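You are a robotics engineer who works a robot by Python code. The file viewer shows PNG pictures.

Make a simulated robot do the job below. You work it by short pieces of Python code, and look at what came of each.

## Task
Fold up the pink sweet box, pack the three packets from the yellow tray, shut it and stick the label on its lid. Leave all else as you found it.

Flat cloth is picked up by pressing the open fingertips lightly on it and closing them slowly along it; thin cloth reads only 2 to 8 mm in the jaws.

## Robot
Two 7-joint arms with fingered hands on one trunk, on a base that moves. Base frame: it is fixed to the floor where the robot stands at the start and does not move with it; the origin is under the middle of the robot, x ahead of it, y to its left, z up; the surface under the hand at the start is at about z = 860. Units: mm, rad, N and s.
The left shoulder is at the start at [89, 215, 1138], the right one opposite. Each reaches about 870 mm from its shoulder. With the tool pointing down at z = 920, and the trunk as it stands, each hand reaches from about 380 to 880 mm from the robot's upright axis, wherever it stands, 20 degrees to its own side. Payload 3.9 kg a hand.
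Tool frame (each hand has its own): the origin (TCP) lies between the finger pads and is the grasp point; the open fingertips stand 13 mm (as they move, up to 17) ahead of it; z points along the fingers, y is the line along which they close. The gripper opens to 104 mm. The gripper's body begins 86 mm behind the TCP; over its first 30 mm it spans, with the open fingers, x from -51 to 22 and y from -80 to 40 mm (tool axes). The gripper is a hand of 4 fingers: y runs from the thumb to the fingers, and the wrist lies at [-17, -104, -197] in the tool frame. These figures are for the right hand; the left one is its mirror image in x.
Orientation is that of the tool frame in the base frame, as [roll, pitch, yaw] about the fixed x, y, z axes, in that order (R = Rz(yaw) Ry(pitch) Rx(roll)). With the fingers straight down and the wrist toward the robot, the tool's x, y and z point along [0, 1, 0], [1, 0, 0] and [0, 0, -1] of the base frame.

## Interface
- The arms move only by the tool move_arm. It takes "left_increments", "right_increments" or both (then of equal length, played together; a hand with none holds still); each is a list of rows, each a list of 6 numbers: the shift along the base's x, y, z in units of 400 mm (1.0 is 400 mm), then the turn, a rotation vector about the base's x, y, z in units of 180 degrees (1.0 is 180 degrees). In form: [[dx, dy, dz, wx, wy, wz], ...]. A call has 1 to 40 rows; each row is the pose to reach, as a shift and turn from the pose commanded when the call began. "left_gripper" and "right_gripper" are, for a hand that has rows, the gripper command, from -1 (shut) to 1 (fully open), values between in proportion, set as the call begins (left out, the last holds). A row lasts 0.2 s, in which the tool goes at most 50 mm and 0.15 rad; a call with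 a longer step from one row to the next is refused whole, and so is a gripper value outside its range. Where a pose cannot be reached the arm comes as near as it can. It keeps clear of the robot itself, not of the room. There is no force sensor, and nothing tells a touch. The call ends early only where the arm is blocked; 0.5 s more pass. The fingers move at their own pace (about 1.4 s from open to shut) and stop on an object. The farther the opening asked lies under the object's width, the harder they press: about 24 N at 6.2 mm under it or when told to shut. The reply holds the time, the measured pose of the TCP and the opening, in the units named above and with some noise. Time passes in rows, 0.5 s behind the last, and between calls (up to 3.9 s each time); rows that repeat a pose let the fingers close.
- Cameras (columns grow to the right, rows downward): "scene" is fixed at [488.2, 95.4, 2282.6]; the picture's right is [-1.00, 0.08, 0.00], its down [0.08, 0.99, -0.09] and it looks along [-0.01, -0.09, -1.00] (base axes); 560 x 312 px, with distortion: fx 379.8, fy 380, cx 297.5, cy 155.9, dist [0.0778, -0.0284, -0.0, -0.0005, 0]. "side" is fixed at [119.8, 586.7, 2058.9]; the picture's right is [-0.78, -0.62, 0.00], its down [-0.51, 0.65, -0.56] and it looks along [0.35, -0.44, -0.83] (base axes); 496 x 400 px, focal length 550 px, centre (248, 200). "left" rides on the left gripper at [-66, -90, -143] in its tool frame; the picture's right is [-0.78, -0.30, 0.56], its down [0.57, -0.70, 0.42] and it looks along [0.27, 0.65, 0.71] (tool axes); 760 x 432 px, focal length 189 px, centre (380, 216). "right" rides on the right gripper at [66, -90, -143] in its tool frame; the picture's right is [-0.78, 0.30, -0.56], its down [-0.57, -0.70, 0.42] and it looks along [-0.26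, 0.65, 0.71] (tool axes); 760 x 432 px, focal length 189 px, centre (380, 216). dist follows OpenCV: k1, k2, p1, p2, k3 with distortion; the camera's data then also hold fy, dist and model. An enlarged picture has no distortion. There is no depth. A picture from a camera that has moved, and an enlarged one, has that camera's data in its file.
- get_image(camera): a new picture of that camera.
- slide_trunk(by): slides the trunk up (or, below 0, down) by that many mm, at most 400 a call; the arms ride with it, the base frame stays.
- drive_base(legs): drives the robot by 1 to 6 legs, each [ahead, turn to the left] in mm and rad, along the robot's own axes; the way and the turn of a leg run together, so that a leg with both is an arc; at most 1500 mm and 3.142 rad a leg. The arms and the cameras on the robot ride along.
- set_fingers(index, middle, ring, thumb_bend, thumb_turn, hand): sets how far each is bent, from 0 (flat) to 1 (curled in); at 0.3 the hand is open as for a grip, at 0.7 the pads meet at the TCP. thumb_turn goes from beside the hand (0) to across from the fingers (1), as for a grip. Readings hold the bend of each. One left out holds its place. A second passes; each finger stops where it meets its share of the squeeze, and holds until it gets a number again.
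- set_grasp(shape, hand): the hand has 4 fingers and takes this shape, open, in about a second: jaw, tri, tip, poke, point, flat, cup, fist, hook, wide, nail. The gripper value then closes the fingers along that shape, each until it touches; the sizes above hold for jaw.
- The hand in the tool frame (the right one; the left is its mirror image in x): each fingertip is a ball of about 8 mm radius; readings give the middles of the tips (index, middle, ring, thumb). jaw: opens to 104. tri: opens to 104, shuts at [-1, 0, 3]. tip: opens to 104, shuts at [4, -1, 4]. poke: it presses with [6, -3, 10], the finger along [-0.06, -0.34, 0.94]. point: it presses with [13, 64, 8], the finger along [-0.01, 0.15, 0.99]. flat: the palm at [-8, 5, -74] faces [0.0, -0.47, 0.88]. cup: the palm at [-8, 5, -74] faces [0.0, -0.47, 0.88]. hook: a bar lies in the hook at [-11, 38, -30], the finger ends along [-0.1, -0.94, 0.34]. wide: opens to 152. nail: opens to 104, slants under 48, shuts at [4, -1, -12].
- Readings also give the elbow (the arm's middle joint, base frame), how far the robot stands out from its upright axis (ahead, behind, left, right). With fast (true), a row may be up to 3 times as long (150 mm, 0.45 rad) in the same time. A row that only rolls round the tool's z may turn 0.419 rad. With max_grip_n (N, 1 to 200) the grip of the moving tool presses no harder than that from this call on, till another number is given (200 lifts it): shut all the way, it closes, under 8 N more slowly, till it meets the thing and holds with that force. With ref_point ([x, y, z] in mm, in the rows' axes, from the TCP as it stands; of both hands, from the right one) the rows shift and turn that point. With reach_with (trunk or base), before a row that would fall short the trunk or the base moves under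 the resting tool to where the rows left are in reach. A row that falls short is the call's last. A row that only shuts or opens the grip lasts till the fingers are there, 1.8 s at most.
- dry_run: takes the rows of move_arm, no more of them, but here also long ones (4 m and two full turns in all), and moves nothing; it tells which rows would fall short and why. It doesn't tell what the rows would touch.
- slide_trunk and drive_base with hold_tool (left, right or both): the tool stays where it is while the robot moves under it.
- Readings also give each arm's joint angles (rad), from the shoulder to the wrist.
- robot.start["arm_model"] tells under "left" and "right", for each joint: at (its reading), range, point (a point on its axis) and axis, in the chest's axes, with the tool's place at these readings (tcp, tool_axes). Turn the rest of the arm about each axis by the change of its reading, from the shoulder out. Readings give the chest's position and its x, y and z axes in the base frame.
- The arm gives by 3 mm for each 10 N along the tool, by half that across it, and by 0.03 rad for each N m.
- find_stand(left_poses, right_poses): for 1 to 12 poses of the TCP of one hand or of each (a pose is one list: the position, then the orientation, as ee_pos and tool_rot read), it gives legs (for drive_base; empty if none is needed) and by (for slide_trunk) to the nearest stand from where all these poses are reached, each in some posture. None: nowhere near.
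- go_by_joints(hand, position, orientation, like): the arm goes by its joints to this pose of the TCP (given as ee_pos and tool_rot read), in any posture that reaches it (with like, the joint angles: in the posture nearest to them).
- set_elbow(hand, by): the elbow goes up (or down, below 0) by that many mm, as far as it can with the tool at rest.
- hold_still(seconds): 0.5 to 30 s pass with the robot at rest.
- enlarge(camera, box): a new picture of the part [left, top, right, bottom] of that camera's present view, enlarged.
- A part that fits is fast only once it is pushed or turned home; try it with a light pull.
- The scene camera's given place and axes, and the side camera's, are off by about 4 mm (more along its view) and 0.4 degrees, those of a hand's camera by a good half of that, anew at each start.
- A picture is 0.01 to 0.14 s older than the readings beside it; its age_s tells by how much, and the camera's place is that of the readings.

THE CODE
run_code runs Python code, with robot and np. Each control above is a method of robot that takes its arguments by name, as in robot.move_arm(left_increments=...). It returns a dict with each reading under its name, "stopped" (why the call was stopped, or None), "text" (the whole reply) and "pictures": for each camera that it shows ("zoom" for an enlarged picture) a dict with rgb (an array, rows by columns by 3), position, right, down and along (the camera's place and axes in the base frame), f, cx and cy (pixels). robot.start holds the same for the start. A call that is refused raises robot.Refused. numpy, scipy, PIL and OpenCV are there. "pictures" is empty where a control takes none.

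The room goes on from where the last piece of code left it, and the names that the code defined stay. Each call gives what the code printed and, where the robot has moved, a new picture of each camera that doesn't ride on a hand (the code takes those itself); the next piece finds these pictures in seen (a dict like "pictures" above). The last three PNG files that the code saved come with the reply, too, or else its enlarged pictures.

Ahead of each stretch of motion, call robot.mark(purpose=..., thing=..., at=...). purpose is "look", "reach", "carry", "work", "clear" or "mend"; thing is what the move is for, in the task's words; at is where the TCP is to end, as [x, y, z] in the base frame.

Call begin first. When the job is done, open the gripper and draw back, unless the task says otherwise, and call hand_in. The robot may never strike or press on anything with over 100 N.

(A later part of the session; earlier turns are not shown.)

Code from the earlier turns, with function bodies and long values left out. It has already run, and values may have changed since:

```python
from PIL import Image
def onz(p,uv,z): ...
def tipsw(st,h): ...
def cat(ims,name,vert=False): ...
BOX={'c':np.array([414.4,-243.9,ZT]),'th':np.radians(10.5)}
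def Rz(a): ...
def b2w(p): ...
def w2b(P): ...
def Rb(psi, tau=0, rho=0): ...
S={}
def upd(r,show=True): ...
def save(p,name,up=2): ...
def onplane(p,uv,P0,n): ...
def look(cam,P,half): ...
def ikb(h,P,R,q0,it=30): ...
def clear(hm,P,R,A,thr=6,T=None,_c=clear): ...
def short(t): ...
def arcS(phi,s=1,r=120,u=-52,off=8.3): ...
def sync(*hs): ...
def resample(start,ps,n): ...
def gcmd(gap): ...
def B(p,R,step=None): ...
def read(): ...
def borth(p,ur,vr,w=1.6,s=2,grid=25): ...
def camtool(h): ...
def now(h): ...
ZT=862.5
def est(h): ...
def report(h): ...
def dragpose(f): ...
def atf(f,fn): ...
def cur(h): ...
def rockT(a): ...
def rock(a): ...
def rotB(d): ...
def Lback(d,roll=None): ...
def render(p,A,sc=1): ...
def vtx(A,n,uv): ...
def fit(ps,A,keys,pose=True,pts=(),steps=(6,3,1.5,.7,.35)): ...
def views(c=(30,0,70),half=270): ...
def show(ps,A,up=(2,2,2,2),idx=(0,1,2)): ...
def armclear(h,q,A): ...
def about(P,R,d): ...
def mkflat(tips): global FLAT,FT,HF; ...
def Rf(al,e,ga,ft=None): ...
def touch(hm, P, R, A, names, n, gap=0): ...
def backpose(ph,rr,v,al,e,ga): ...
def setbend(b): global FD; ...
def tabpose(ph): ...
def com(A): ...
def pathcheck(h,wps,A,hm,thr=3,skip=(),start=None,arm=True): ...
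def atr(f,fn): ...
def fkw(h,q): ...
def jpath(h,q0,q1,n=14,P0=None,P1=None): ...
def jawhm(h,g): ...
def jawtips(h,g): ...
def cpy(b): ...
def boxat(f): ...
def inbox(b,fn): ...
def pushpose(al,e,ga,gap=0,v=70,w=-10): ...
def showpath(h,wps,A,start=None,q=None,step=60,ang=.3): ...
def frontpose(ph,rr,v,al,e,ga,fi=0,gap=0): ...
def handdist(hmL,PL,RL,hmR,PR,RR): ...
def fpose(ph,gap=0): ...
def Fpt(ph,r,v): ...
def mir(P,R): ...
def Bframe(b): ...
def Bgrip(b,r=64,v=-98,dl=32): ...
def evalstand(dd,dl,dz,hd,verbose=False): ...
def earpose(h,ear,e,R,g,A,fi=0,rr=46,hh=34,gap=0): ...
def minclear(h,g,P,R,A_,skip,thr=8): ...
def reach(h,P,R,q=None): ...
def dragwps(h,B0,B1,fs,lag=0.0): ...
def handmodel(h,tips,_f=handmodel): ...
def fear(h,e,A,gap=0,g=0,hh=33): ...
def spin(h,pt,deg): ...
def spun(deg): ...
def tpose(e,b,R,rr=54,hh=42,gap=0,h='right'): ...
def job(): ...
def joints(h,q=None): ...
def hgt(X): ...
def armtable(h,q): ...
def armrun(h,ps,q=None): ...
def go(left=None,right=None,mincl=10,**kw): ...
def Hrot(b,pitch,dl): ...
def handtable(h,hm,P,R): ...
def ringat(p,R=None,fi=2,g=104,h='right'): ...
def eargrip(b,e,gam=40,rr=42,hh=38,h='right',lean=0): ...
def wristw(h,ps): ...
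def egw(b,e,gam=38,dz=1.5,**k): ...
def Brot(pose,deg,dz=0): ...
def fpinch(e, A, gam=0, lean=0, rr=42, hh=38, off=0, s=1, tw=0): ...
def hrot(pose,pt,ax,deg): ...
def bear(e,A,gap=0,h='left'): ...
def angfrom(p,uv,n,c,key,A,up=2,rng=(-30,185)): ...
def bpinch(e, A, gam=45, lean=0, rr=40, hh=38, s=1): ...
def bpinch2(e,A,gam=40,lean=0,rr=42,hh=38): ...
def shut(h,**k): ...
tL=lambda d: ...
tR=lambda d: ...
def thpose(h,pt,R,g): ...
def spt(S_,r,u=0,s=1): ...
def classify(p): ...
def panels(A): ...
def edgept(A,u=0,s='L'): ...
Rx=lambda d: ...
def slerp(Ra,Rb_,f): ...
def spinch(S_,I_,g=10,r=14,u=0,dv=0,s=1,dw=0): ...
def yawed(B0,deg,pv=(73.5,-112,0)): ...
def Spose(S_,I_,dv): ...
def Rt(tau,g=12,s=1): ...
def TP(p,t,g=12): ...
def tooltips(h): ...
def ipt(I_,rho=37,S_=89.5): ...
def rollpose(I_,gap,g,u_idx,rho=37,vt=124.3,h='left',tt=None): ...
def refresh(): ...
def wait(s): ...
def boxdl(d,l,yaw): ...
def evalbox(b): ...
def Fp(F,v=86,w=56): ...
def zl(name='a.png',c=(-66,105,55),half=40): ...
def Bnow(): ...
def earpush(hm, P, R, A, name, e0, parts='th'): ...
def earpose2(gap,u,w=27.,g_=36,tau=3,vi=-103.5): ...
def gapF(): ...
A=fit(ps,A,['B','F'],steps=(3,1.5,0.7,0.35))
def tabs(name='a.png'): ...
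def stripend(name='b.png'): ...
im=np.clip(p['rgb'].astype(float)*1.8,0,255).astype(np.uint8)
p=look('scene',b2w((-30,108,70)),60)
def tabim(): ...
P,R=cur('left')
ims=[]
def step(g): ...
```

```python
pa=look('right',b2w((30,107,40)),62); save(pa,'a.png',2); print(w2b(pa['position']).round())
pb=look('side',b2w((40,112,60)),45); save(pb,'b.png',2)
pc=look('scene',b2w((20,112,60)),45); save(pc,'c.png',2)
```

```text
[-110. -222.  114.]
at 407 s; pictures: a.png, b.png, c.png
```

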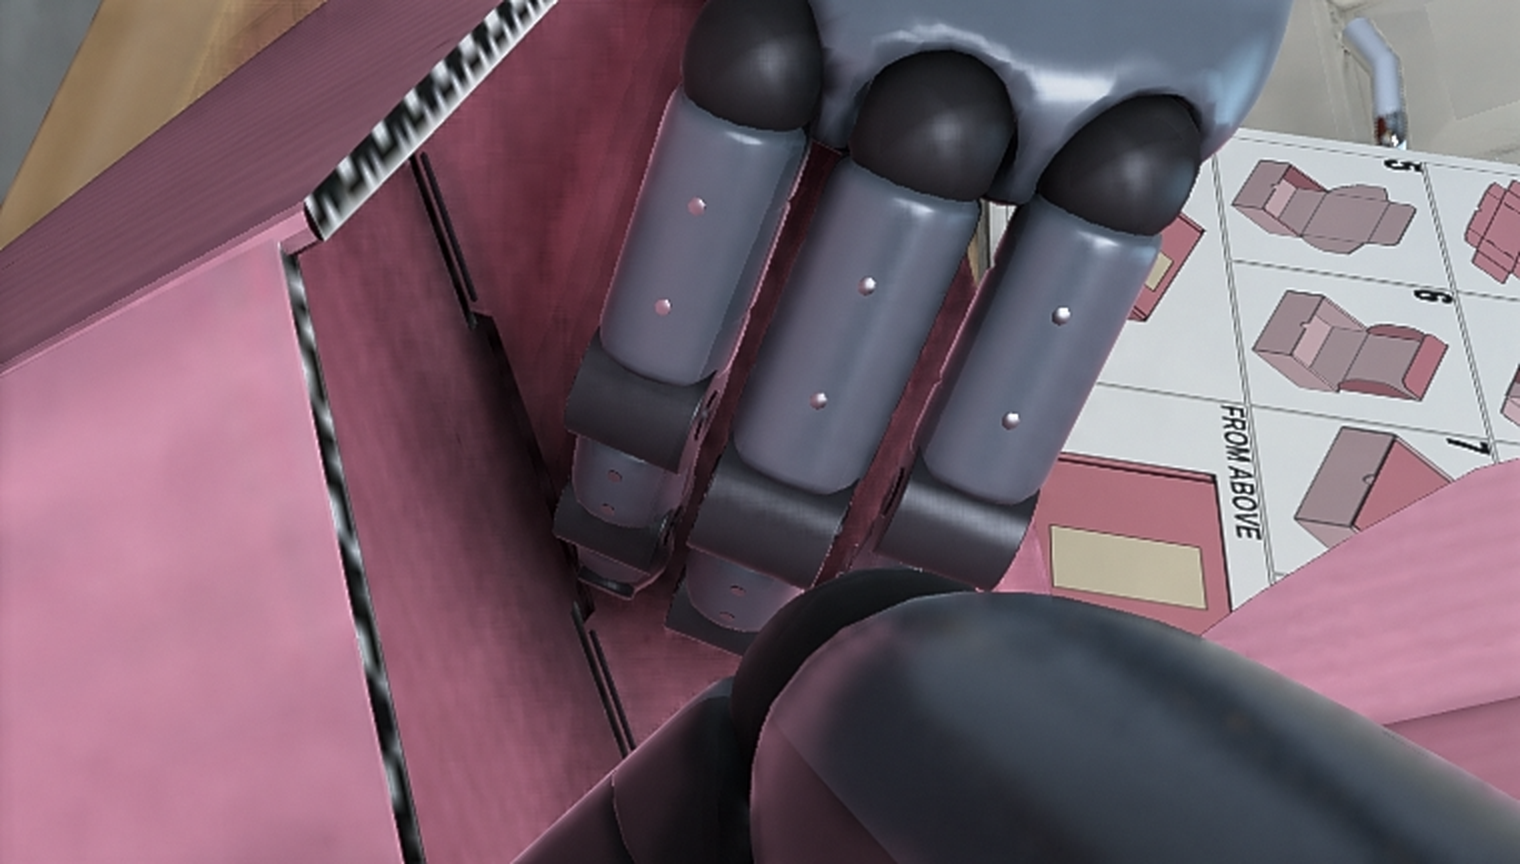

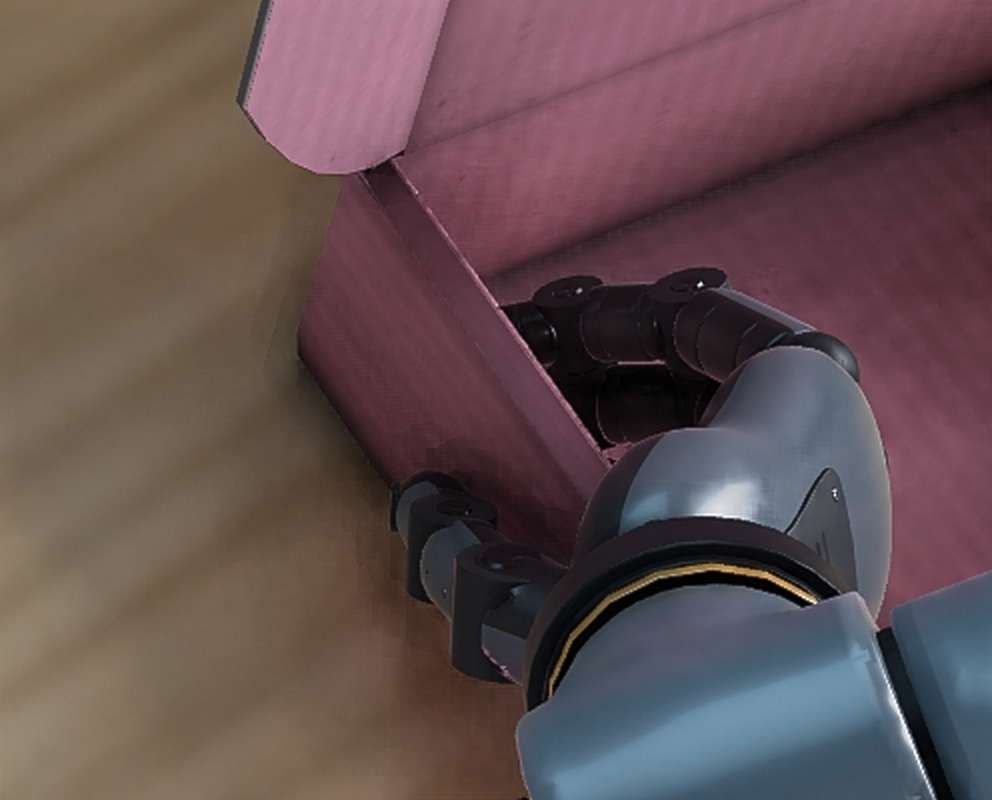

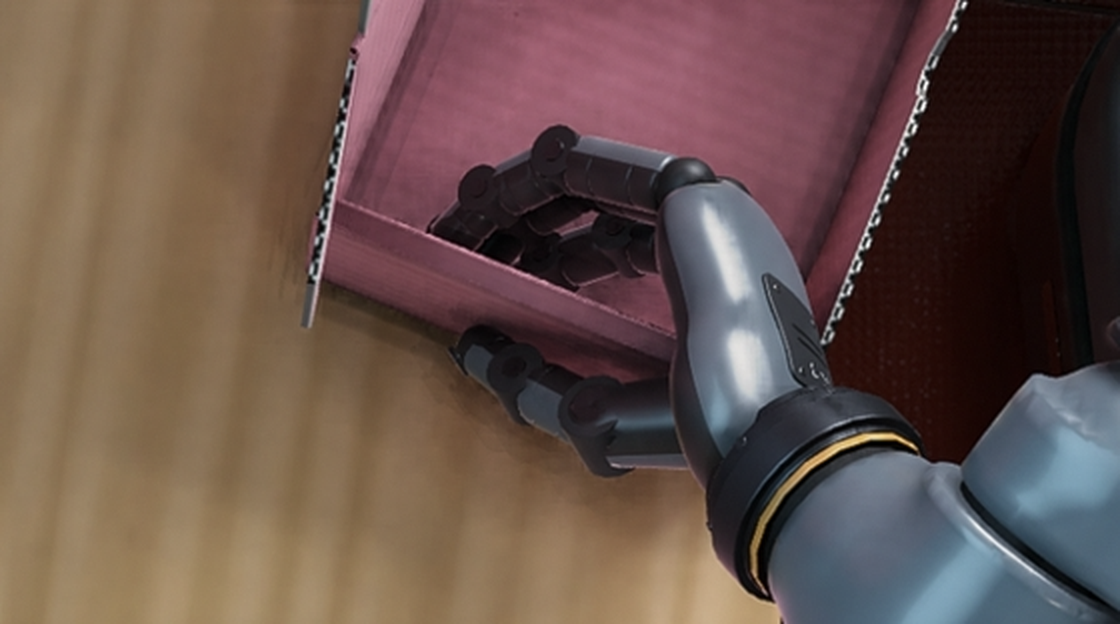

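```python
b_=cpy(BOX); ps=views((20,0,60),260); A=fit(ps,A,['B','F'],steps=(1.5,0.7,0.35))
def onv(p,uv,v): return w2b(onplane(p,np.array(uv,float),b2w((0,v,0)),Rz(BOX['th'])[:,1]))
print('slot near',w2b(onz(pa,np.array([468,324])/2,ZT+2)).round(1),w2b(onz(pa,np.array([573,605])/2,ZT+2)).round(1))
for v in(106.5,109):
    print(v,'tab end',onv(pa,np.array([476,312])/2,v).round(1),'main',onv(pa,np.array([493,318])/2,v).round(1))
for v in(108,112): print(v,'top',onv(pa,np.array([1040,548])/2,v).round(1),onv(pa,np.array([1052,592])/2,v).round(1),onv(pa,np.array([976,284])/2,v).round(1))
for n,uv,w in(('outer bottom back',(298,355),1),('outer top back',(358,178),70),('strip inner back',(395,160),72.5)):
    print(n,w2b(onz(pb,np.array(uv)/2,ZT+w)).round(1))
report('left'); report('right')
```

```text
{'B': 89.0, 'lid': 0.0, 'wL': 17, 'wR': 0, 'tuck': 0, 'SL': 91.5, 'SR': 0, 'F': 86.1, 'eFL': 92, 'eFR': 60, 'eBR': 84, 'eBL': 92, 'IL': 180, 'roll': 0, 'pitch': 0.0} shift [11.4  0.3  0. ] dth -5.33 edge u -56.9
slot near [-21.9 110.2   2. ] [ 26.7 112.1   2. ]
106.5 tab end [-24.1 106.5   5. ] main [-22.4 106.5   7.1]
109 tab end [-23.5 109.    4.2] main [-21.8 109.    6.4]
108 top [ 36.2 108.   73.5] [ 43.5 108.   73.7] [ -4.5 108.   73.8]
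112 top [ 37.8 112.   73.1] [ 45.2 112.   73.2] [ -3.4 112.   73.3]
outer bottom back [ 77.7 115.3   1. ]
outer top back [ 75.4 115.   70. ]
strip inner back [ 74.8 106.8  72.5]
left tcp [ 16.6 111.3  23.7] err [-2.8  1.3  8.1] [-0.   1.3 -0. ] gap 17.6 tips [[15.3, 99.0, 15.0], [27.0, 97.1, 30.2], [37.4, 95.7, 45.3], [16.3, 123.0, 24.3]] q [ 0.28  0.72 -0.6   1.85  1.21 -0.73 -1.8 ]
right tcp [  10.1 -119.2   20.5] err [-0.5 -0.5  3. ] [-0.2 -0.2 -0.4] gap 3.4 tips [[4.7, -113.9, 15.4], [18.9, -112.3, 24.7], [36.8, -110.2, 35.5], [11.9, -126.9, 18.0]] q [ 0.34  1.11 -1.08  2.18  0.23 -0.6   0.1 ]
at 407 s; pictures: 1765_zoom.png, 1767_zoom.png
```

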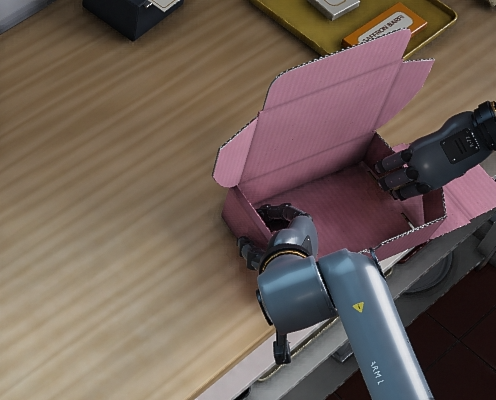

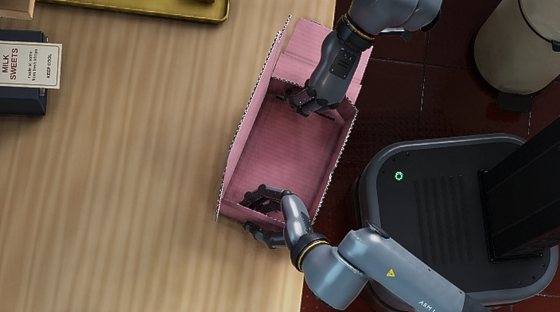

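```python
P,R=cur('left'); print(P.round(1),R.round(2))
R1=Rt(0,53)
w=[B(P+[0,0,17],R,6),B(np.array([38,108.5,35]),R1,7)]
go(left=w,lg=24,ang=0.06,hold=0)
ps=views((20,0,60),260); A=fit(ps,A,['B','F'],steps=(1.5,0.7,0.35)); report('left')
ims=[tabim()]; cat(ims,'a.png'); p=look('left',b2w((-50,112,66)),30); save(p,'b.png',1.3)
```

```text
[ 19.4 110.   15.6] [[ 0.59  0.1   0.8 ]
 [-0.04 -0.99  0.16]
 [ 0.8  -0.12 -0.58]]
left arm over table 45 margin 0.65
t 409.1 rows 6
left tcp [ 35.  108.8  35.8] err [-3.   0.3  0.8] [ 0.1 -0.1 -0.2] gap 23.8 tips [[32.4, 92.1, 27.5], [42.9, 92.4, 42.8], [54.6, 92.8, 60.0], [36.1, 124.9, 35.0]] q [ 0.36  0.7  -0.54  1.72  1.54 -0.83 -2.04]
{'B': 89.3, 'lid': 0.0, 'wL': 17, 'wR': 0, 'tuck': 0, 'SL': 91.5, 'SR': 0, 'F': 84.6, 'eFL': 92, 'eFR': 60, 'eBR': 84, 'eBL': 92, 'IL': 180, 'roll': 0, 'pitch': 0.0} shift [11.6  2.8  0. ] dth -5.1 edge u -68.8
left tcp [ 13.9 107.7  35.8] err [-3.   0.1  0.8] [ 0.1 -0.1 -0.2] gap 23.8 tips [[12.8, 90.9, 27.5], [23.2, 92.0, 42.8], [34.8, 93.5, 60.0], [13.6, 123.8, 35.0]] q [ 0.36  0.7  -0.54  1.72  1.54 -0.83 -2.04]
at 409 s; pictures: scene, side, a.png, b.png
```

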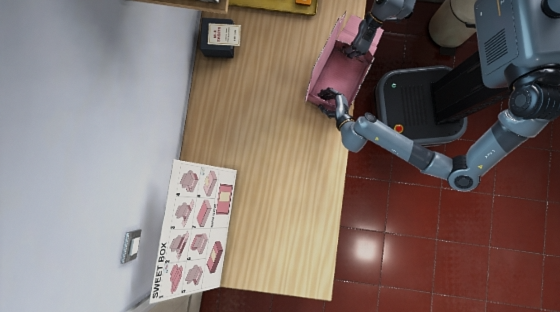

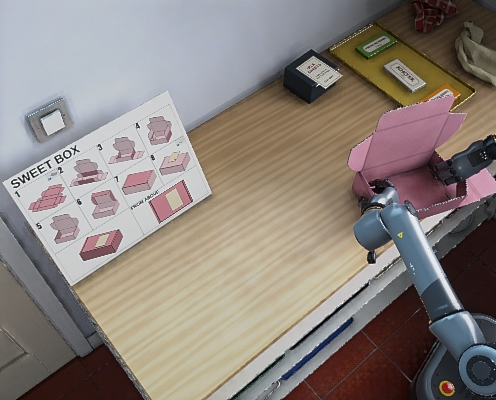

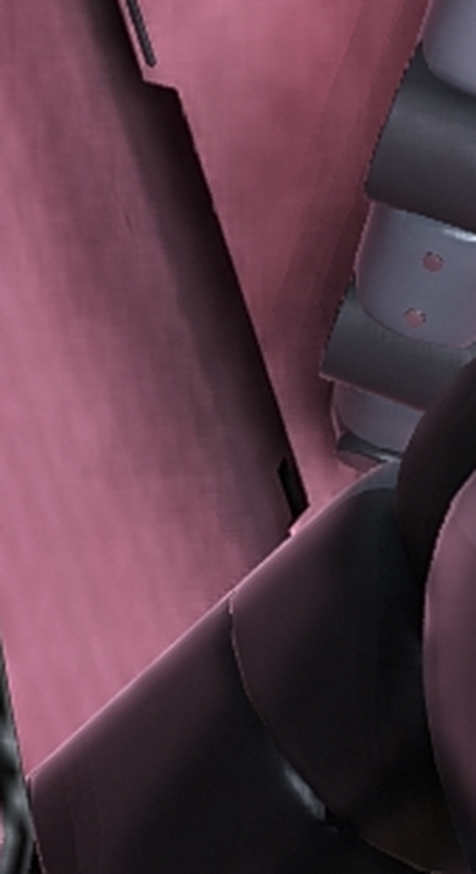

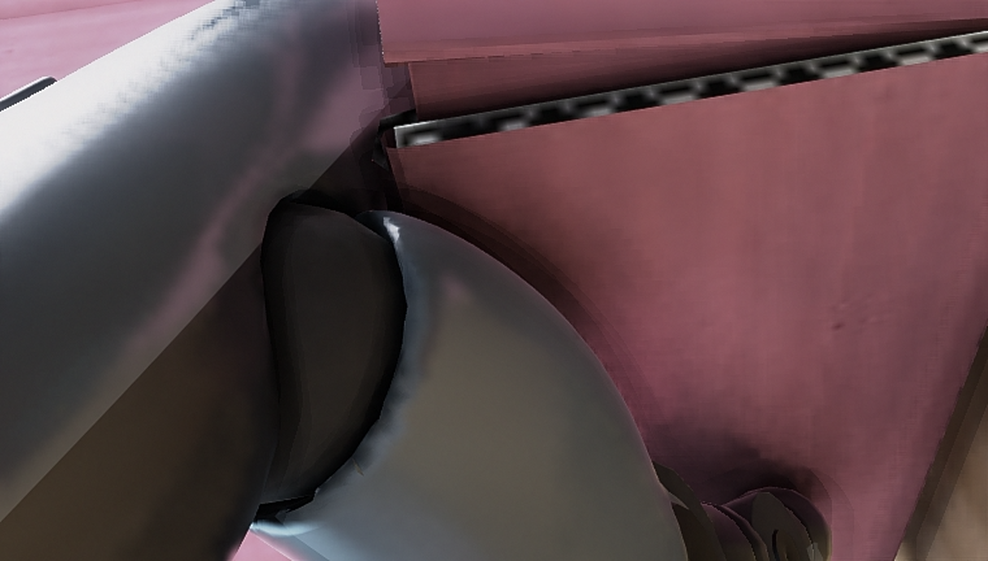

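```python
P,R=cur('left'); print(P.round(1),R.round(2))
R1=Rt(-2,37)
go(left=[B(np.array([P[0]+1,109.5,33]),R1,2)],lg=17,ang=0.06,hold=0)
ps=views((20,0,60),260); A=fit(ps,A,['B','F'],steps=(1.5,0.7,0.35)); report('left')
ims=[tabim()]; cat(ims,'a.png'); p=look('left',b2w((-50,112,66)),30); save(p,'b.png',1.3); pc=look('scene',b2w((0,112,60)),45); save(pc,'c.png',2)
```

```text
[ 16.9 107.6  35. ] [[ 0.6   0.09  0.8 ]
 [ 0.05 -1.    0.07]
 [ 0.8   0.   -0.6 ]]
left arm over table 69 margin 0.85
t 410.6 rows 5
left tcp [ 16.1 108.1  34. ] err [-1.8 -1.4  1. ] [-0.5  0.1 -0.1] gap 18.4 tips [[11.9, 91.9, 26.8], [26.6, 93.2, 37.3], [41.3, 94.6, 51.7], [17.4, 122.2, 32.3]] q [ 0.57  0.69 -0.63  1.59  1.54 -1.08 -1.85]
{'B': 89.3, 'lid': 0.0, 'wL': 17, 'wR': 0, 'tuck': 0, 'SL': 91.5, 'SR': 0, 'F': 85.3, 'eFL': 92, 'eFR': 60, 'eBR': 84, 'eBL': 92, 'IL': 180, 'roll': 0, 'pitch': 0.0} shift [ 0.  -1.8  0. ] dth 0.0 edge u -68.2
left tcp [ 16.1 109.9  34. ] err [-1.8 -1.4  1. ] [-0.5  0.1 -0.1] gap 18.4 tips [[11.9, 93.6, 26.9], [26.6, 94.9, 37.3], [41.3, 96.3, 51.7], [17.4, 124.0, 32.3]] q [ 0.57  0.69 -0.63  1.59  1.54 -1.08 -1.85]
at 411 s; pictures: scene, side, a.png, b.png, c.png
```

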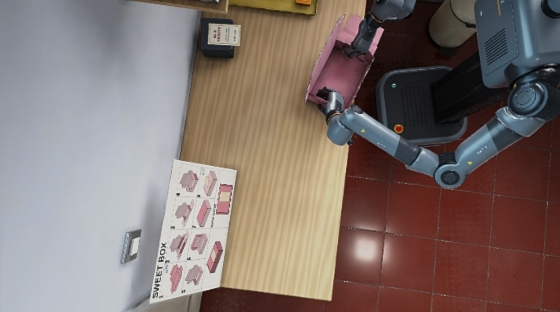

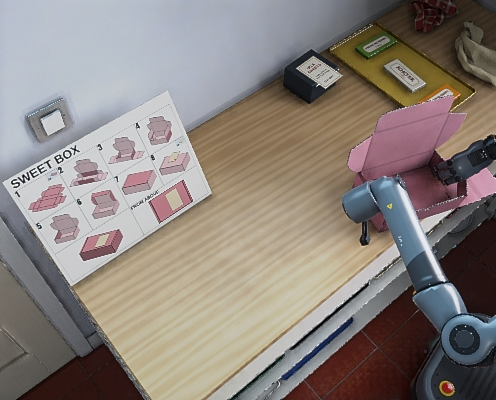

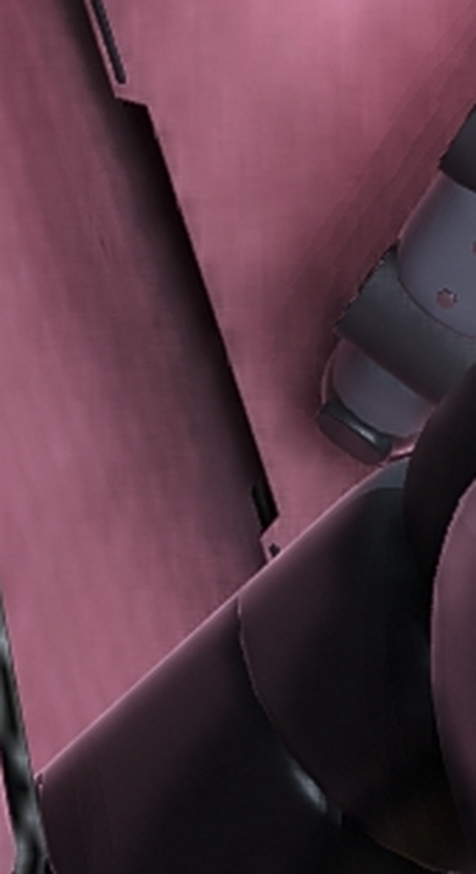

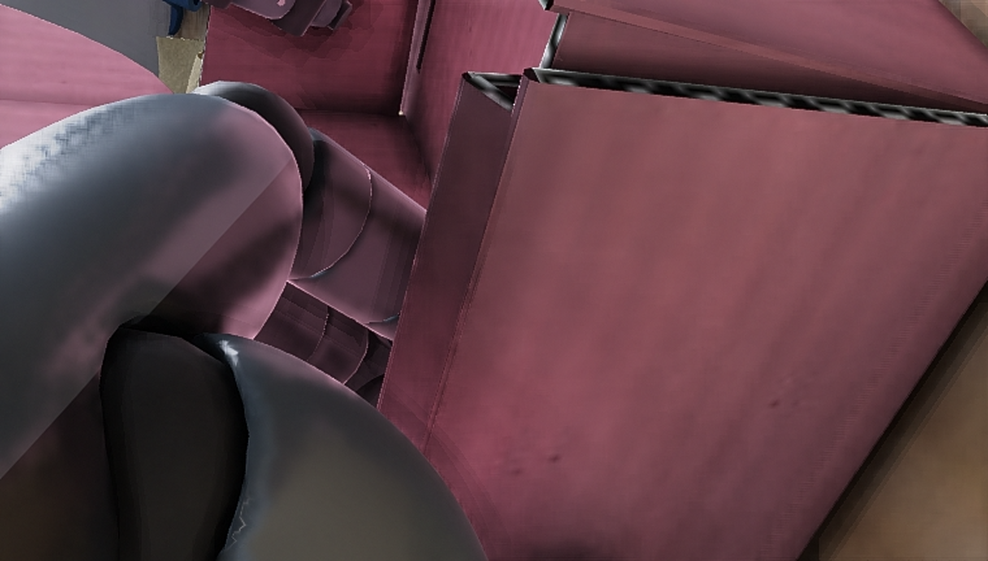

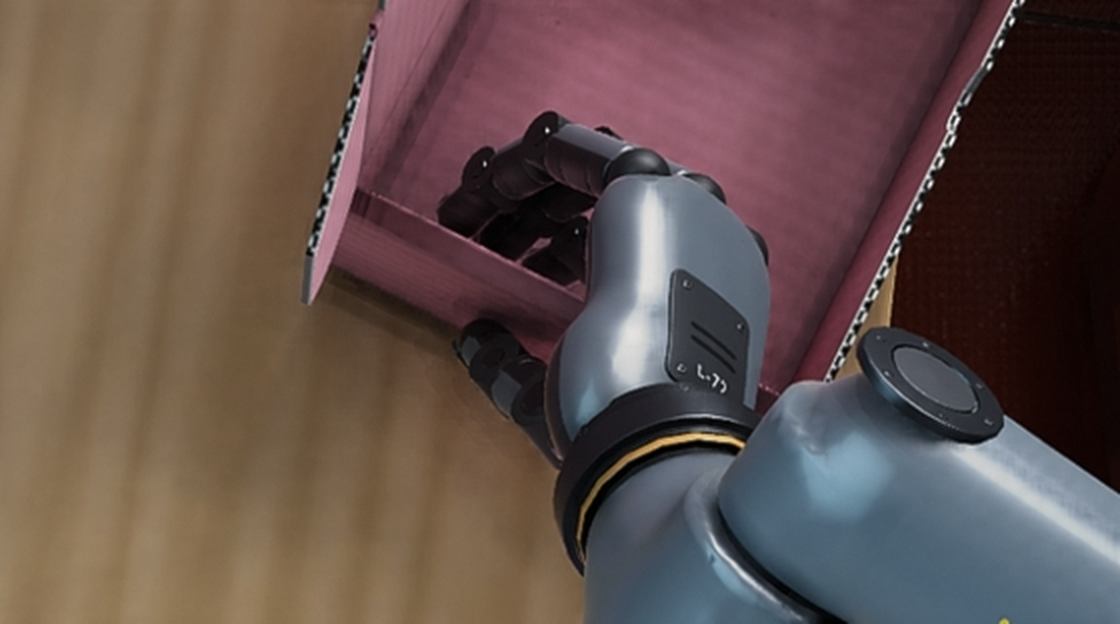

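```python
def tabim():
    p=look('right',b2w((-30,107,5)),12); return Image.fromarray(p['rgb']).crop((300,60,470,372)).resize((476,874),Image.LANCZOS)
P,R=cur('left')
go(left=[B(P+[0,0,-10],R,5),B(P+[0,0,-15],R,2.5)],hold=1)
ims=[tabim()]; cat(ims,'a.png'); p=look('left',b2w((-55,112,66)),25); save(p,'b.png',1.3)
```

```text
left arm over table 76 margin 0.94
t 412.3 rows 5
left tcp [ 15.4 111.6  18.7] err [-2.5  0.3  0.7] [-0.5  0.1 -0.1] gap 18.5 tips [[11.2, 95.0, 9.9], [26.2, 96.3, 22.0], [40.4, 93.8, 36.3], [16.8, 128.9, 16.8]] q [ 0.56  0.67 -0.64  1.55  1.54 -1.07 -1.89]
at 412 s; pictures: scene, side, a.png, b.png
```

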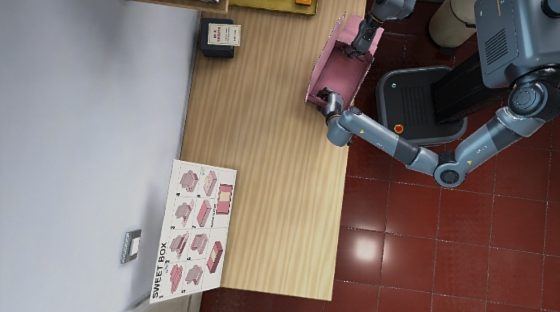

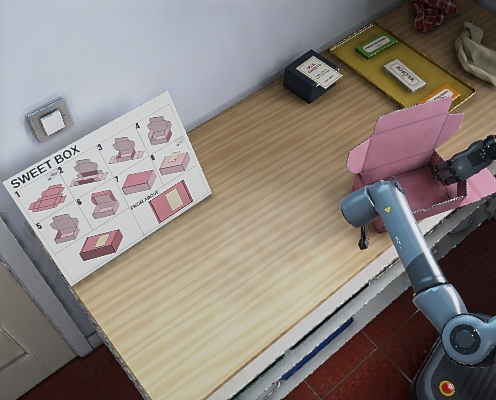

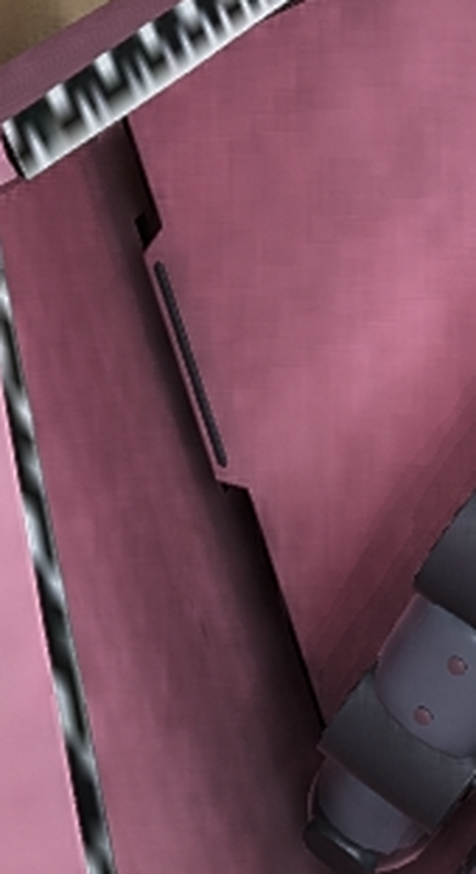

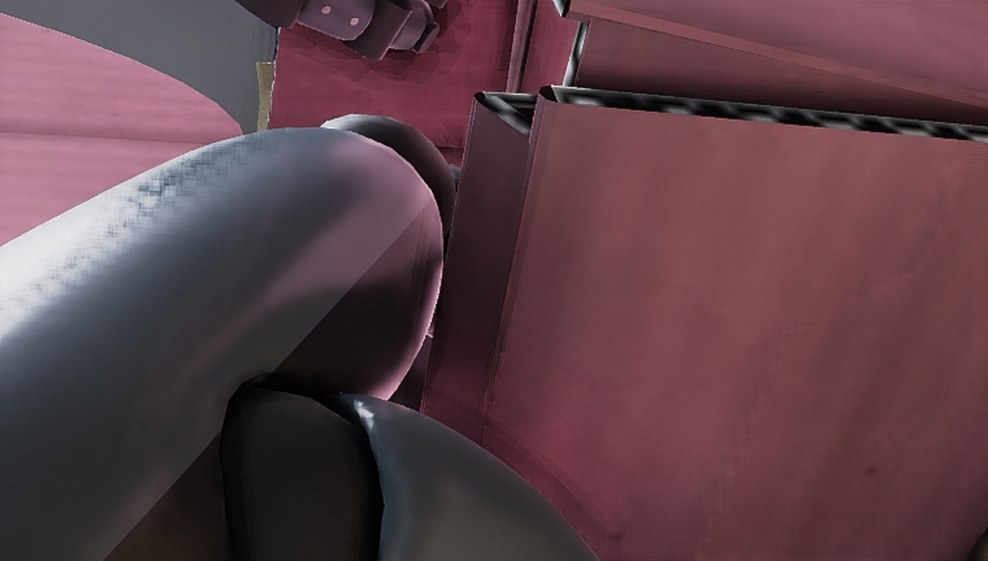

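```python
P,R=cur('left')
R1=Rt(-3,11)
robot.mark(purpose='work',thing='left double wall of the pink sweet box',at=list(b2w((18,112,17))))
go(left=[B(np.array([P[0]+1,111.5,17]),R1,2)],lg=12,ang=0.09,hold=0)
shut('left',max_grip_n=200)
ps=views((20,0,60),260); A=fit(ps,A,['B','F'],steps=(1.5,0.7,0.35)); report('left')
ims=[tabim()]; cat(ims,'a.png'); p=look('left',b2w((-55,112,66)),25); save(p,'b.png',1.3); show(ps,A,idx=(0,1,0))
```

```text
left arm over table 98 margin 0.64
t 414.0 rows 6
left tcp [ 15.4 112.2  18.4] err [-3.5  0.7  1.4] [-0.2 -0.  -0.3] gap 10.5 tips [[8.4, 99.2, 11.7], [27.6, 100.1, 15.9], [44.8, 101.1, 23.7], [16.0, 125.4, 16.1]] q [ 0.86  0.54 -0.78  1.22  1.55 -1.39 -1.62]
left tcp [ 15.6 112.7  17.7] err [-3.4  1.2  0.7] [-0.2 -0.  -0.4] gap 7.5 tips [[8.2, 103.2, 13.2], [27.0, 102.2, 16.4], [44.9, 101.5, 23.0], [15.3, 122.5, 15.8]] q [ 0.86  0.53 -0.78  1.22  1.55 -1.39 -1.63]
{'B': 89.3, 'lid': 0.0, 'wL': 17, 'wR': 0, 'tuck': 0, 'SL': 91.5, 'SR': 0, 'F': 86.0, 'eFL': 92, 'eFR': 60, 'eBR': 84, 'eBL': 92, 'IL': 180, 'roll': 0, 'pitch': 0.0} shift [-1.6  0.7  0. ] dth 0.61 edge u -66.9
left tcp [ 18.4 111.9  17.7] err [-3.4  1.2  0.7] [-0.2 -0.  -0.4] gap 7.5 tips [[10.9, 102.4, 13.2], [29.7, 101.2, 16.4], [47.6, 100.4, 23.0], [18.2, 121.7, 15.8]] q [ 0.86  0.53 -0.78  1.22  1.55 -1.39 -1.63]
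at 415 s; pictures: scene, side, a.png, b.png, c.png
```

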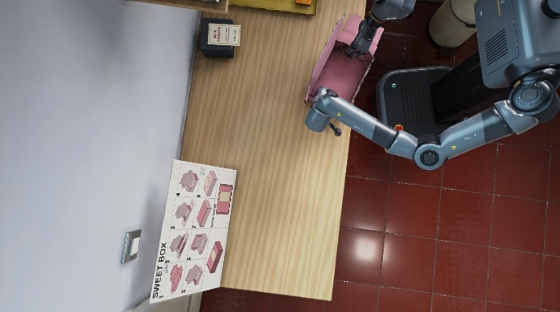

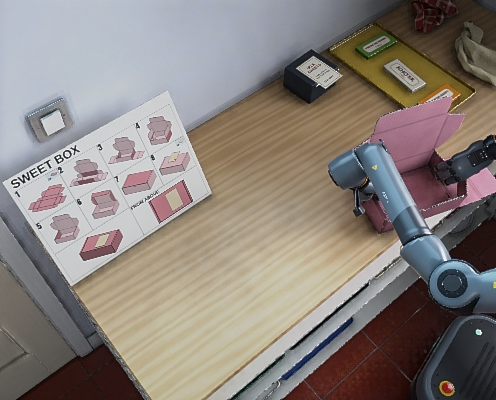

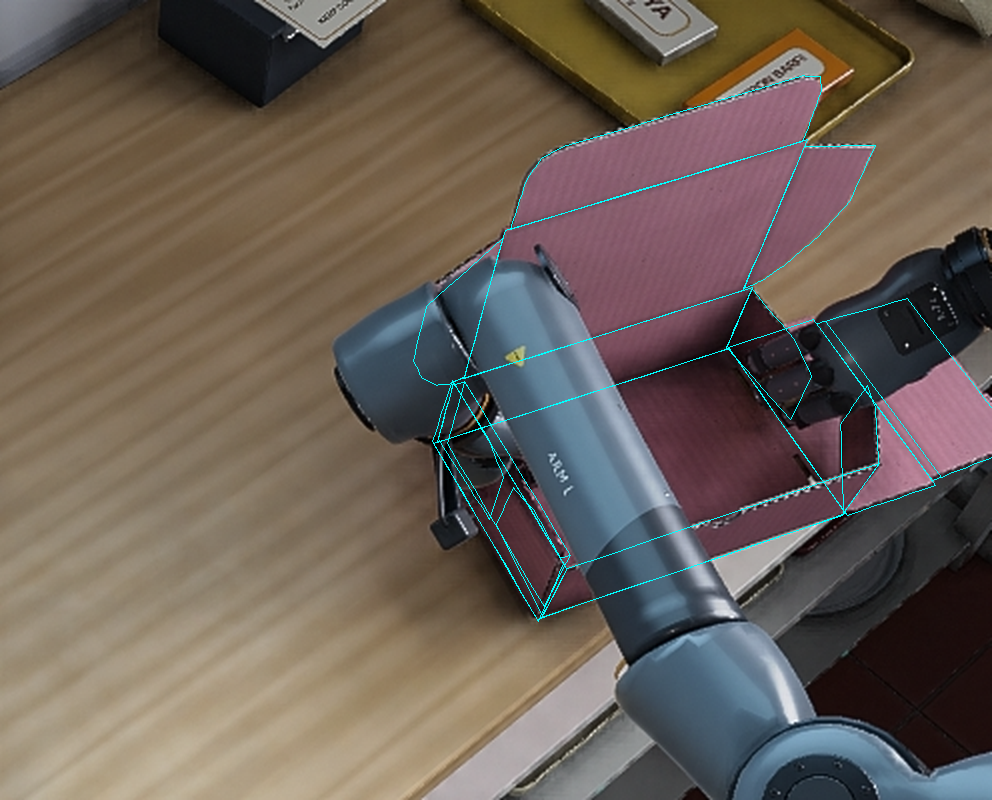

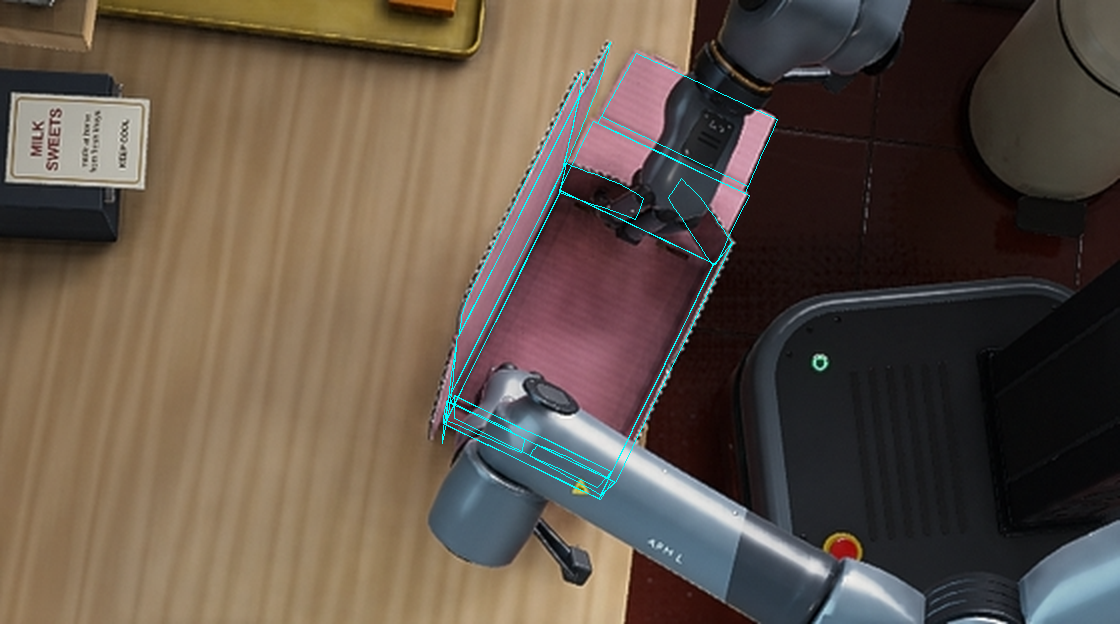

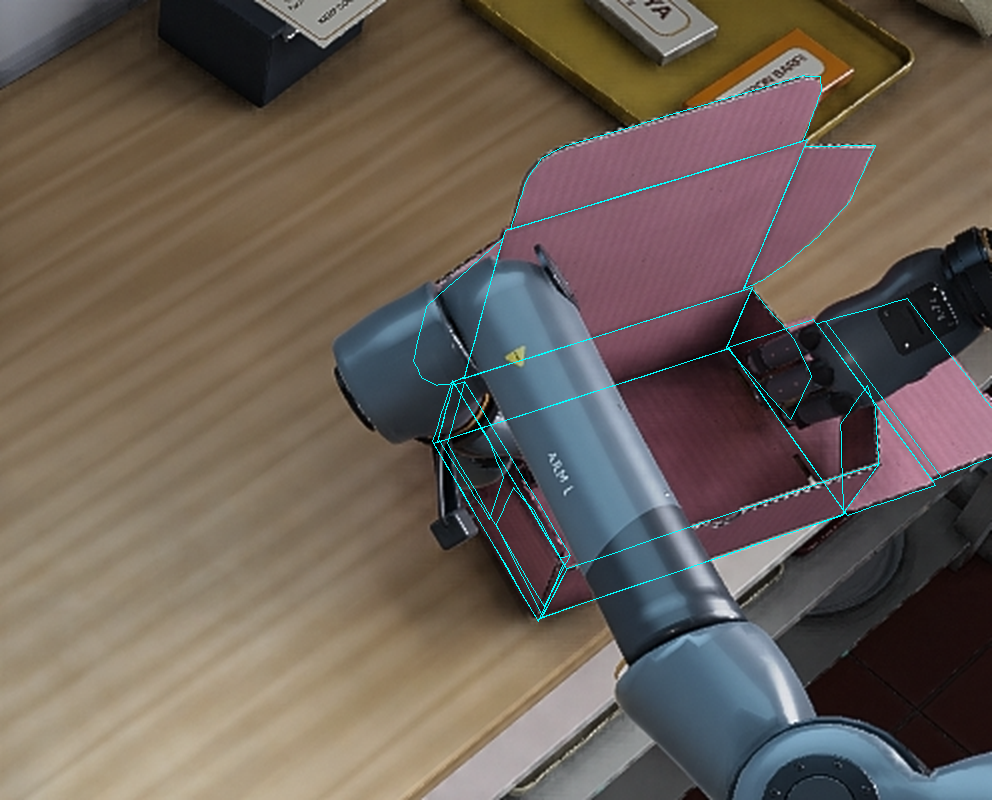

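```python
hmR0=jawhm('right',0); hmL0=jawhm('left',4); PL,RL=cur('left'); PL=PL+[-3,1,0]
for psi,tau,rho,u in((40,38,-22,-54),(35,45,-20,-54),(40,42,-30,-52),(30,40,-25,-56),(45,45,-35,-52)):
    R=Rb(psi,tau,rho); P=np.array([u,109.5,80])-R@jawtips('right',0)[3]
    q,e,m,el=ikb('right',P,R,np.array([0.2,0.03,-1.2,1.43,-1.3,-1.2,1.38]))
    print(psi,tau,rho,((jawtips('right',0)-jawtips('right',0)[3])@R.T)[:3].round().tolist(),handdist(hmL0,PL,RL,hmR0,P,R),round(m,2),q.round(1),clear(hmR0,P,R,A,8))
```

```text
40 38 -22 [[4.0, 17.0, 6.0], [15.0, 4.0, 13.0], [24.0, -10.0, 23.0]] (1, 'palm', 'ring3') 0.43 [ 0.4  0.  -1.1  1.4 -1.  -1.2  1.1] {'th3-eFL': 3.8, 'th3-SL': 1.6, 'th3-stL': 1.0, 'th3-IL': 1.6}
35 45 -20 [[4.0, 16.0, 8.0], [14.0, 2.0, 14.0], [22.0, -13.0, 24.0]] (3, 'palm', 'ring3') 0.43 [ 0.4  0.  -1.1  1.4 -1.1 -1.2  1.2] {'th3-eFL': 3.8, 'th3-SL': 1.6, 'th3-stL': 1.0, 'th3-IL': 1.6}
40 42 -30 [[3.0, 17.0, 6.0], [13.0, 5.0, 15.0], [20.0, -8.0, 27.0]] (2, 'palm', 'ring3') 0.43 [ 0.4  0.  -1.1  1.4 -1.  -1.2  1. ] {'th3-eFL': 3.8, 'th3-SL': 1.6, 'th3-stL': 1.0, 'th3-IL': 1.6}
30 40 -25 [[7.0, 16.0, 6.0], [15.0, 2.0, 14.0], [20.0, -13.0, 25.0]] (6, 'palm', 'ring3') 0.33 [ 0.4 -0.1 -1.1  1.3 -1.  -1.3  1.1] {'th3-eFL': 3.8, 'th3-SL': 1.6, 'th3-stL': 1.0, 'th3-IL': 1.6}
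45 45 -35 [[0.0, 18.0, 5.0], [11.0, 7.0, 16.0], [19.0, -5.0, 29.0]] (3, 'palm', 'ring3') 0.5 [ 0.4  0.1 -1.2  1.4 -1.1 -1.   1. ] {'th3-eFL': 3.8, 'th3-SL': 1.6, 'th3-stL': 1.0, 'th3-IL': 1.6}
at 415 s; pictures: none, as the robot has not moved
```

```python
Rc=Rb(30,48,-15); tt=jawtips('right',20); print(((tt-tt[1])@Rc.T).round(1))
Pc=np.array([-62,110.5,80.5])-Rc@tt[1]+np.array([0.7,1.0,0])
P,R=cur('right')
w=[B(P+[0,0,7],R,3.5),B(P-R[:,2]*30+[0,-3,7],R,20),B(P-R[:,2]*72+[0,0,12],R,30),B(np.array([-35,-50,112.]),slerp(R,Rc,0.35),40),B(Pc+[-6,-45,40],slerp(R,Rc,0.9),35),B(Pc+[-3,-3,17],Rc,20),B(Pc+[0,0,8],Rc,8)]
pathcheck('right',w[3:],dict(A,eBR=56),jawhm('right',22),thr=8,start=w[2][:2])
print(handdist(hmL0,PL,RL,jawhm('right',20),Pc,Rc))
robot.mark(purpose='clear',thing='right back ear of the pink sweet box',at=list(w[2][0]))
go(right=w[:1]); go(right=[B(P+[0,-0.3,7],R,0.2)]+w[1:3],rg=28)
robot.mark(purpose='reach',thing='top strip of the left wall of the pink sweet box',at=list(w[-1][0]))
go(right=w[3:],rg=20)
A['eBR']=56
ps=views((20,0,60),260); A=fit(ps,A,['B','F'],steps=(1.5,0.7,0.35)); report('right'); report('left')
pz=zl('a.png'); p=look('right',b2w((-70,110,60)),30); save(p,'b.png',1.5)
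```

```text
[[ -9.1  15.9  -4.8]
 [  0.    0.    0. ]
 [  7.  -17.6   7.7]
 [-24.   -9.6 -28.2]]
right clear: {'th3-F': (-0.9, 1.0), 'th3-eFL': (4.3, 1.0), 'th3-SL': (7.1, 1.0), 'th3-IL': (7.0, 1.0)} | every row is in reach
(27, 'palm', 'ring3')
right arm over table 594 margin 0.31
t 416.9 rows 2
right tcp [   9.6 -119.8   24. ] err [-0.6  0.3 -0.5] [-0.3  0.1 -0.5] gap 3.1 tips [[3.7, -114.9, 18.9], [19.4, -111.6, 27.0], [34.5, -108.5, 37.9], [12.4, -127.9, 22.2]] q [ 0.34  1.12 -1.08  2.2   0.24 -0.61  0.1 ]
right arm over table 598 margin 0.06
t 419.6 rows 6
right tcp [ -21.5 -132.2   94. ] err [-0.8 -0.9  0.5] [-0.3  0.1 -0.4] gap 28.3 tips [[-31.9, -113.2, 87.4], [-15.7, -108.7, 96.8], [0.0, -105.3, 108.0], [-15.0, -154.7, 90.1]] q [ 0.37  1.26 -1.03  2.45  0.29 -0.73  0.17]
right arm over table 532 margin 0.11
t 423.1 rows 15
right tcp [-80.6 110.4  76.9] err [-2.3 -0.3  1.2] [ 0.3  0.3 -0. ] gap 19.2 tips [[-73.2, 125.9, 84.5], [-63.6, 110.5, 90.1], [-56.5, 93.3, 98.0], [-88.3, 101.5, 60.7]] q [ 0.36 -0.02 -1.2   1.31 -1.19 -1.29  1.42]
{'B': 89.3, 'lid': 0.0, 'wL': 17, 'wR': 0, 'tuck': 0, 'SL': 91.5, 'SR': 0, 'F': 84.5, 'eFL': 92, 'eFR': 60, 'eBR': 56, 'eBL': 92, 'IL': 180, 'roll': 0, 'pitch': 0.0} shift [ 4.5 -1.2  0. ] dth 0.68 edge u -70.7
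right tcp [-83.8 112.6  76.9] err [-2.3 -0.3  1.2] [ 0.3  0.2 -0. ] gap 19.2 tips [[-76.2, 128.1, 84.5], [-66.8, 112.5, 90.1], [-59.9, 95.2, 98.0], [-91.6, 103.8, 60.7]] q [ 0.36 -0.02 -1.2   1.31 -1.19 -1.29  1.42]
left tcp [ 16.1 112.1  17.7] err [-2.4  0.4  0.7] [-0.  -0.1 -0.3] gap 8.4 tips [[8.6, 102.7, 13.2], [27.4, 101.3, 16.4], [45.3, 101.6, 23.0], [16.0, 121.9, 15.8]] q [ 0.86  0.53 -0.78  1.21  1.55 -1.39 -1.63]
at 423 s; pictures: scene, side, a.png, b.png
```

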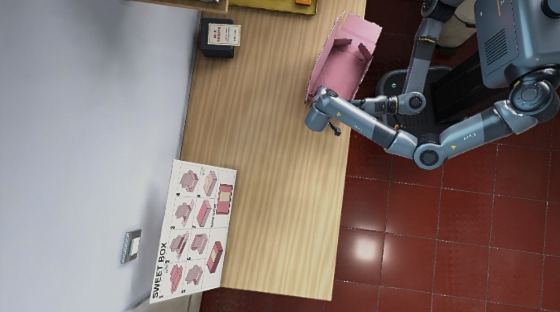

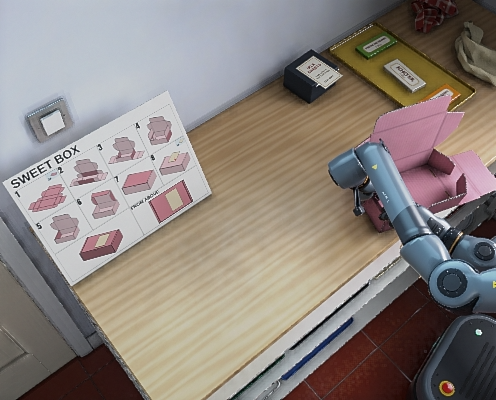

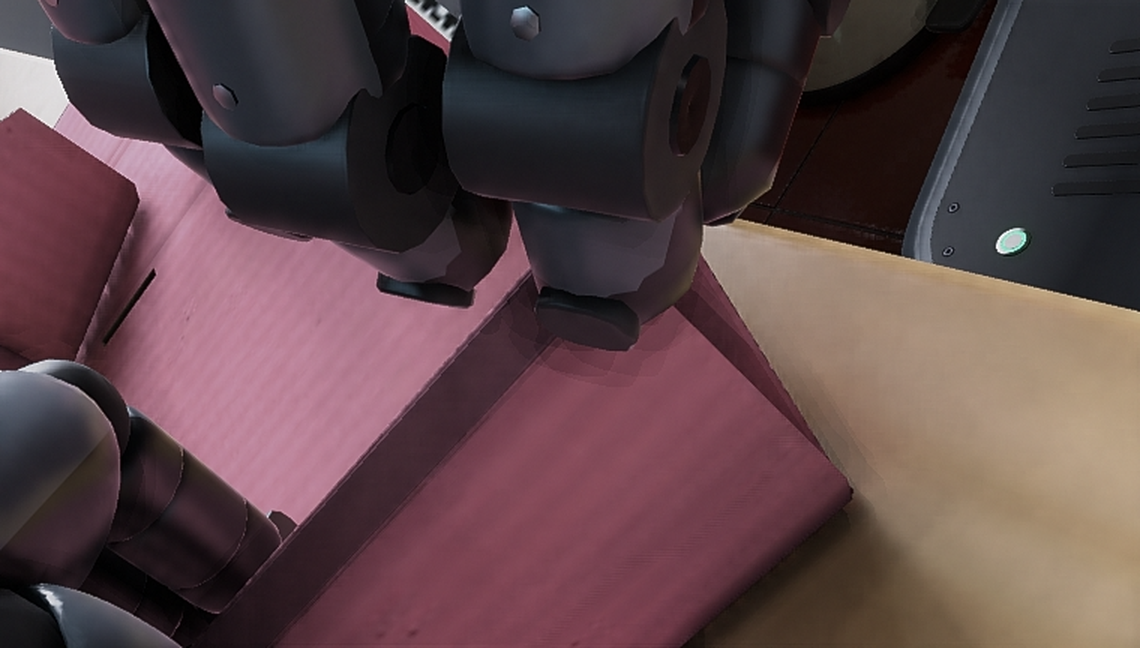

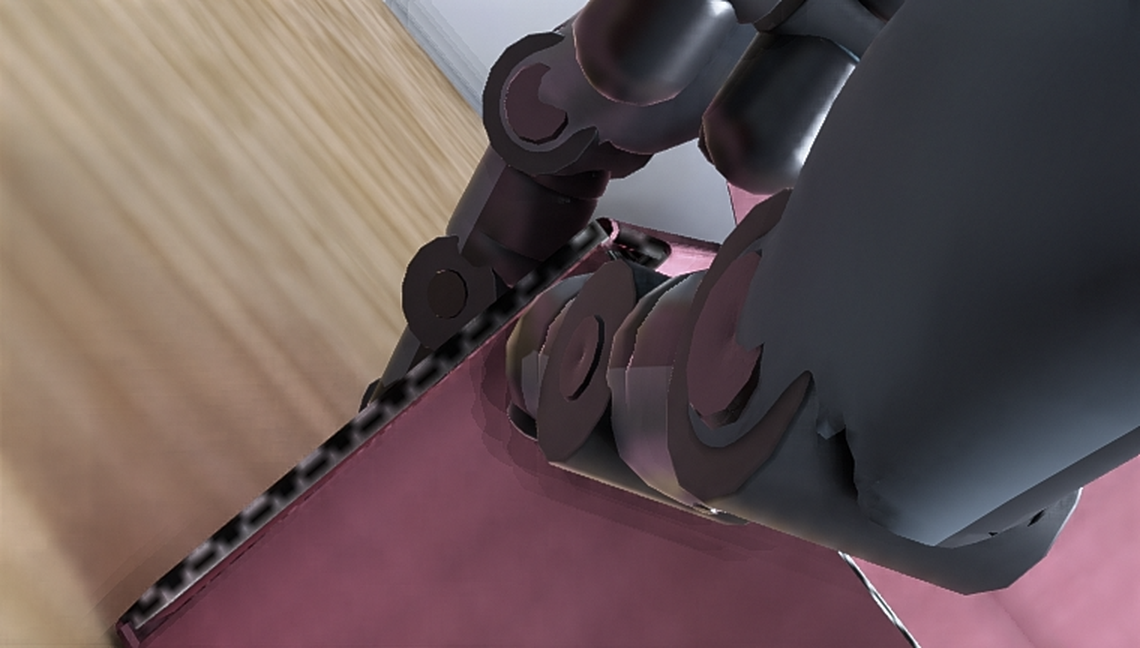

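```python
P,R=cur('right')
robot.mark(purpose='work',thing='top strip of the left wall of the pink sweet box',at=list(b2w(P+[0,-2.3,-14])))
go(right=[B(P+[0,-2.3,-8],R,4),B(P+[0,-2.3,-14],R,2)],hold=1)
pz=zl('a.png'); p=look('right',b2w((-70,110,60)),30); save(p,'b.png',1.5)
```

```text
right arm over table 518 margin 0.38
t 425.0 rows 7
right tcp [-83.1 110.4  65. ] err [-1.6 -0.2  3.4] [ 0.3 -0.1 -0. ] gap 18.7 tips [[-75.5, 125.8, 72.7], [-65.8, 112.3, 79.0], [-59.3, 92.9, 86.3], [-90.7, 101.6, 48.8]] q [ 0.36 -0.02 -1.21  1.28 -1.21 -1.28  1.46]
at 425 s; pictures: scene, side, a.png, b.png
```

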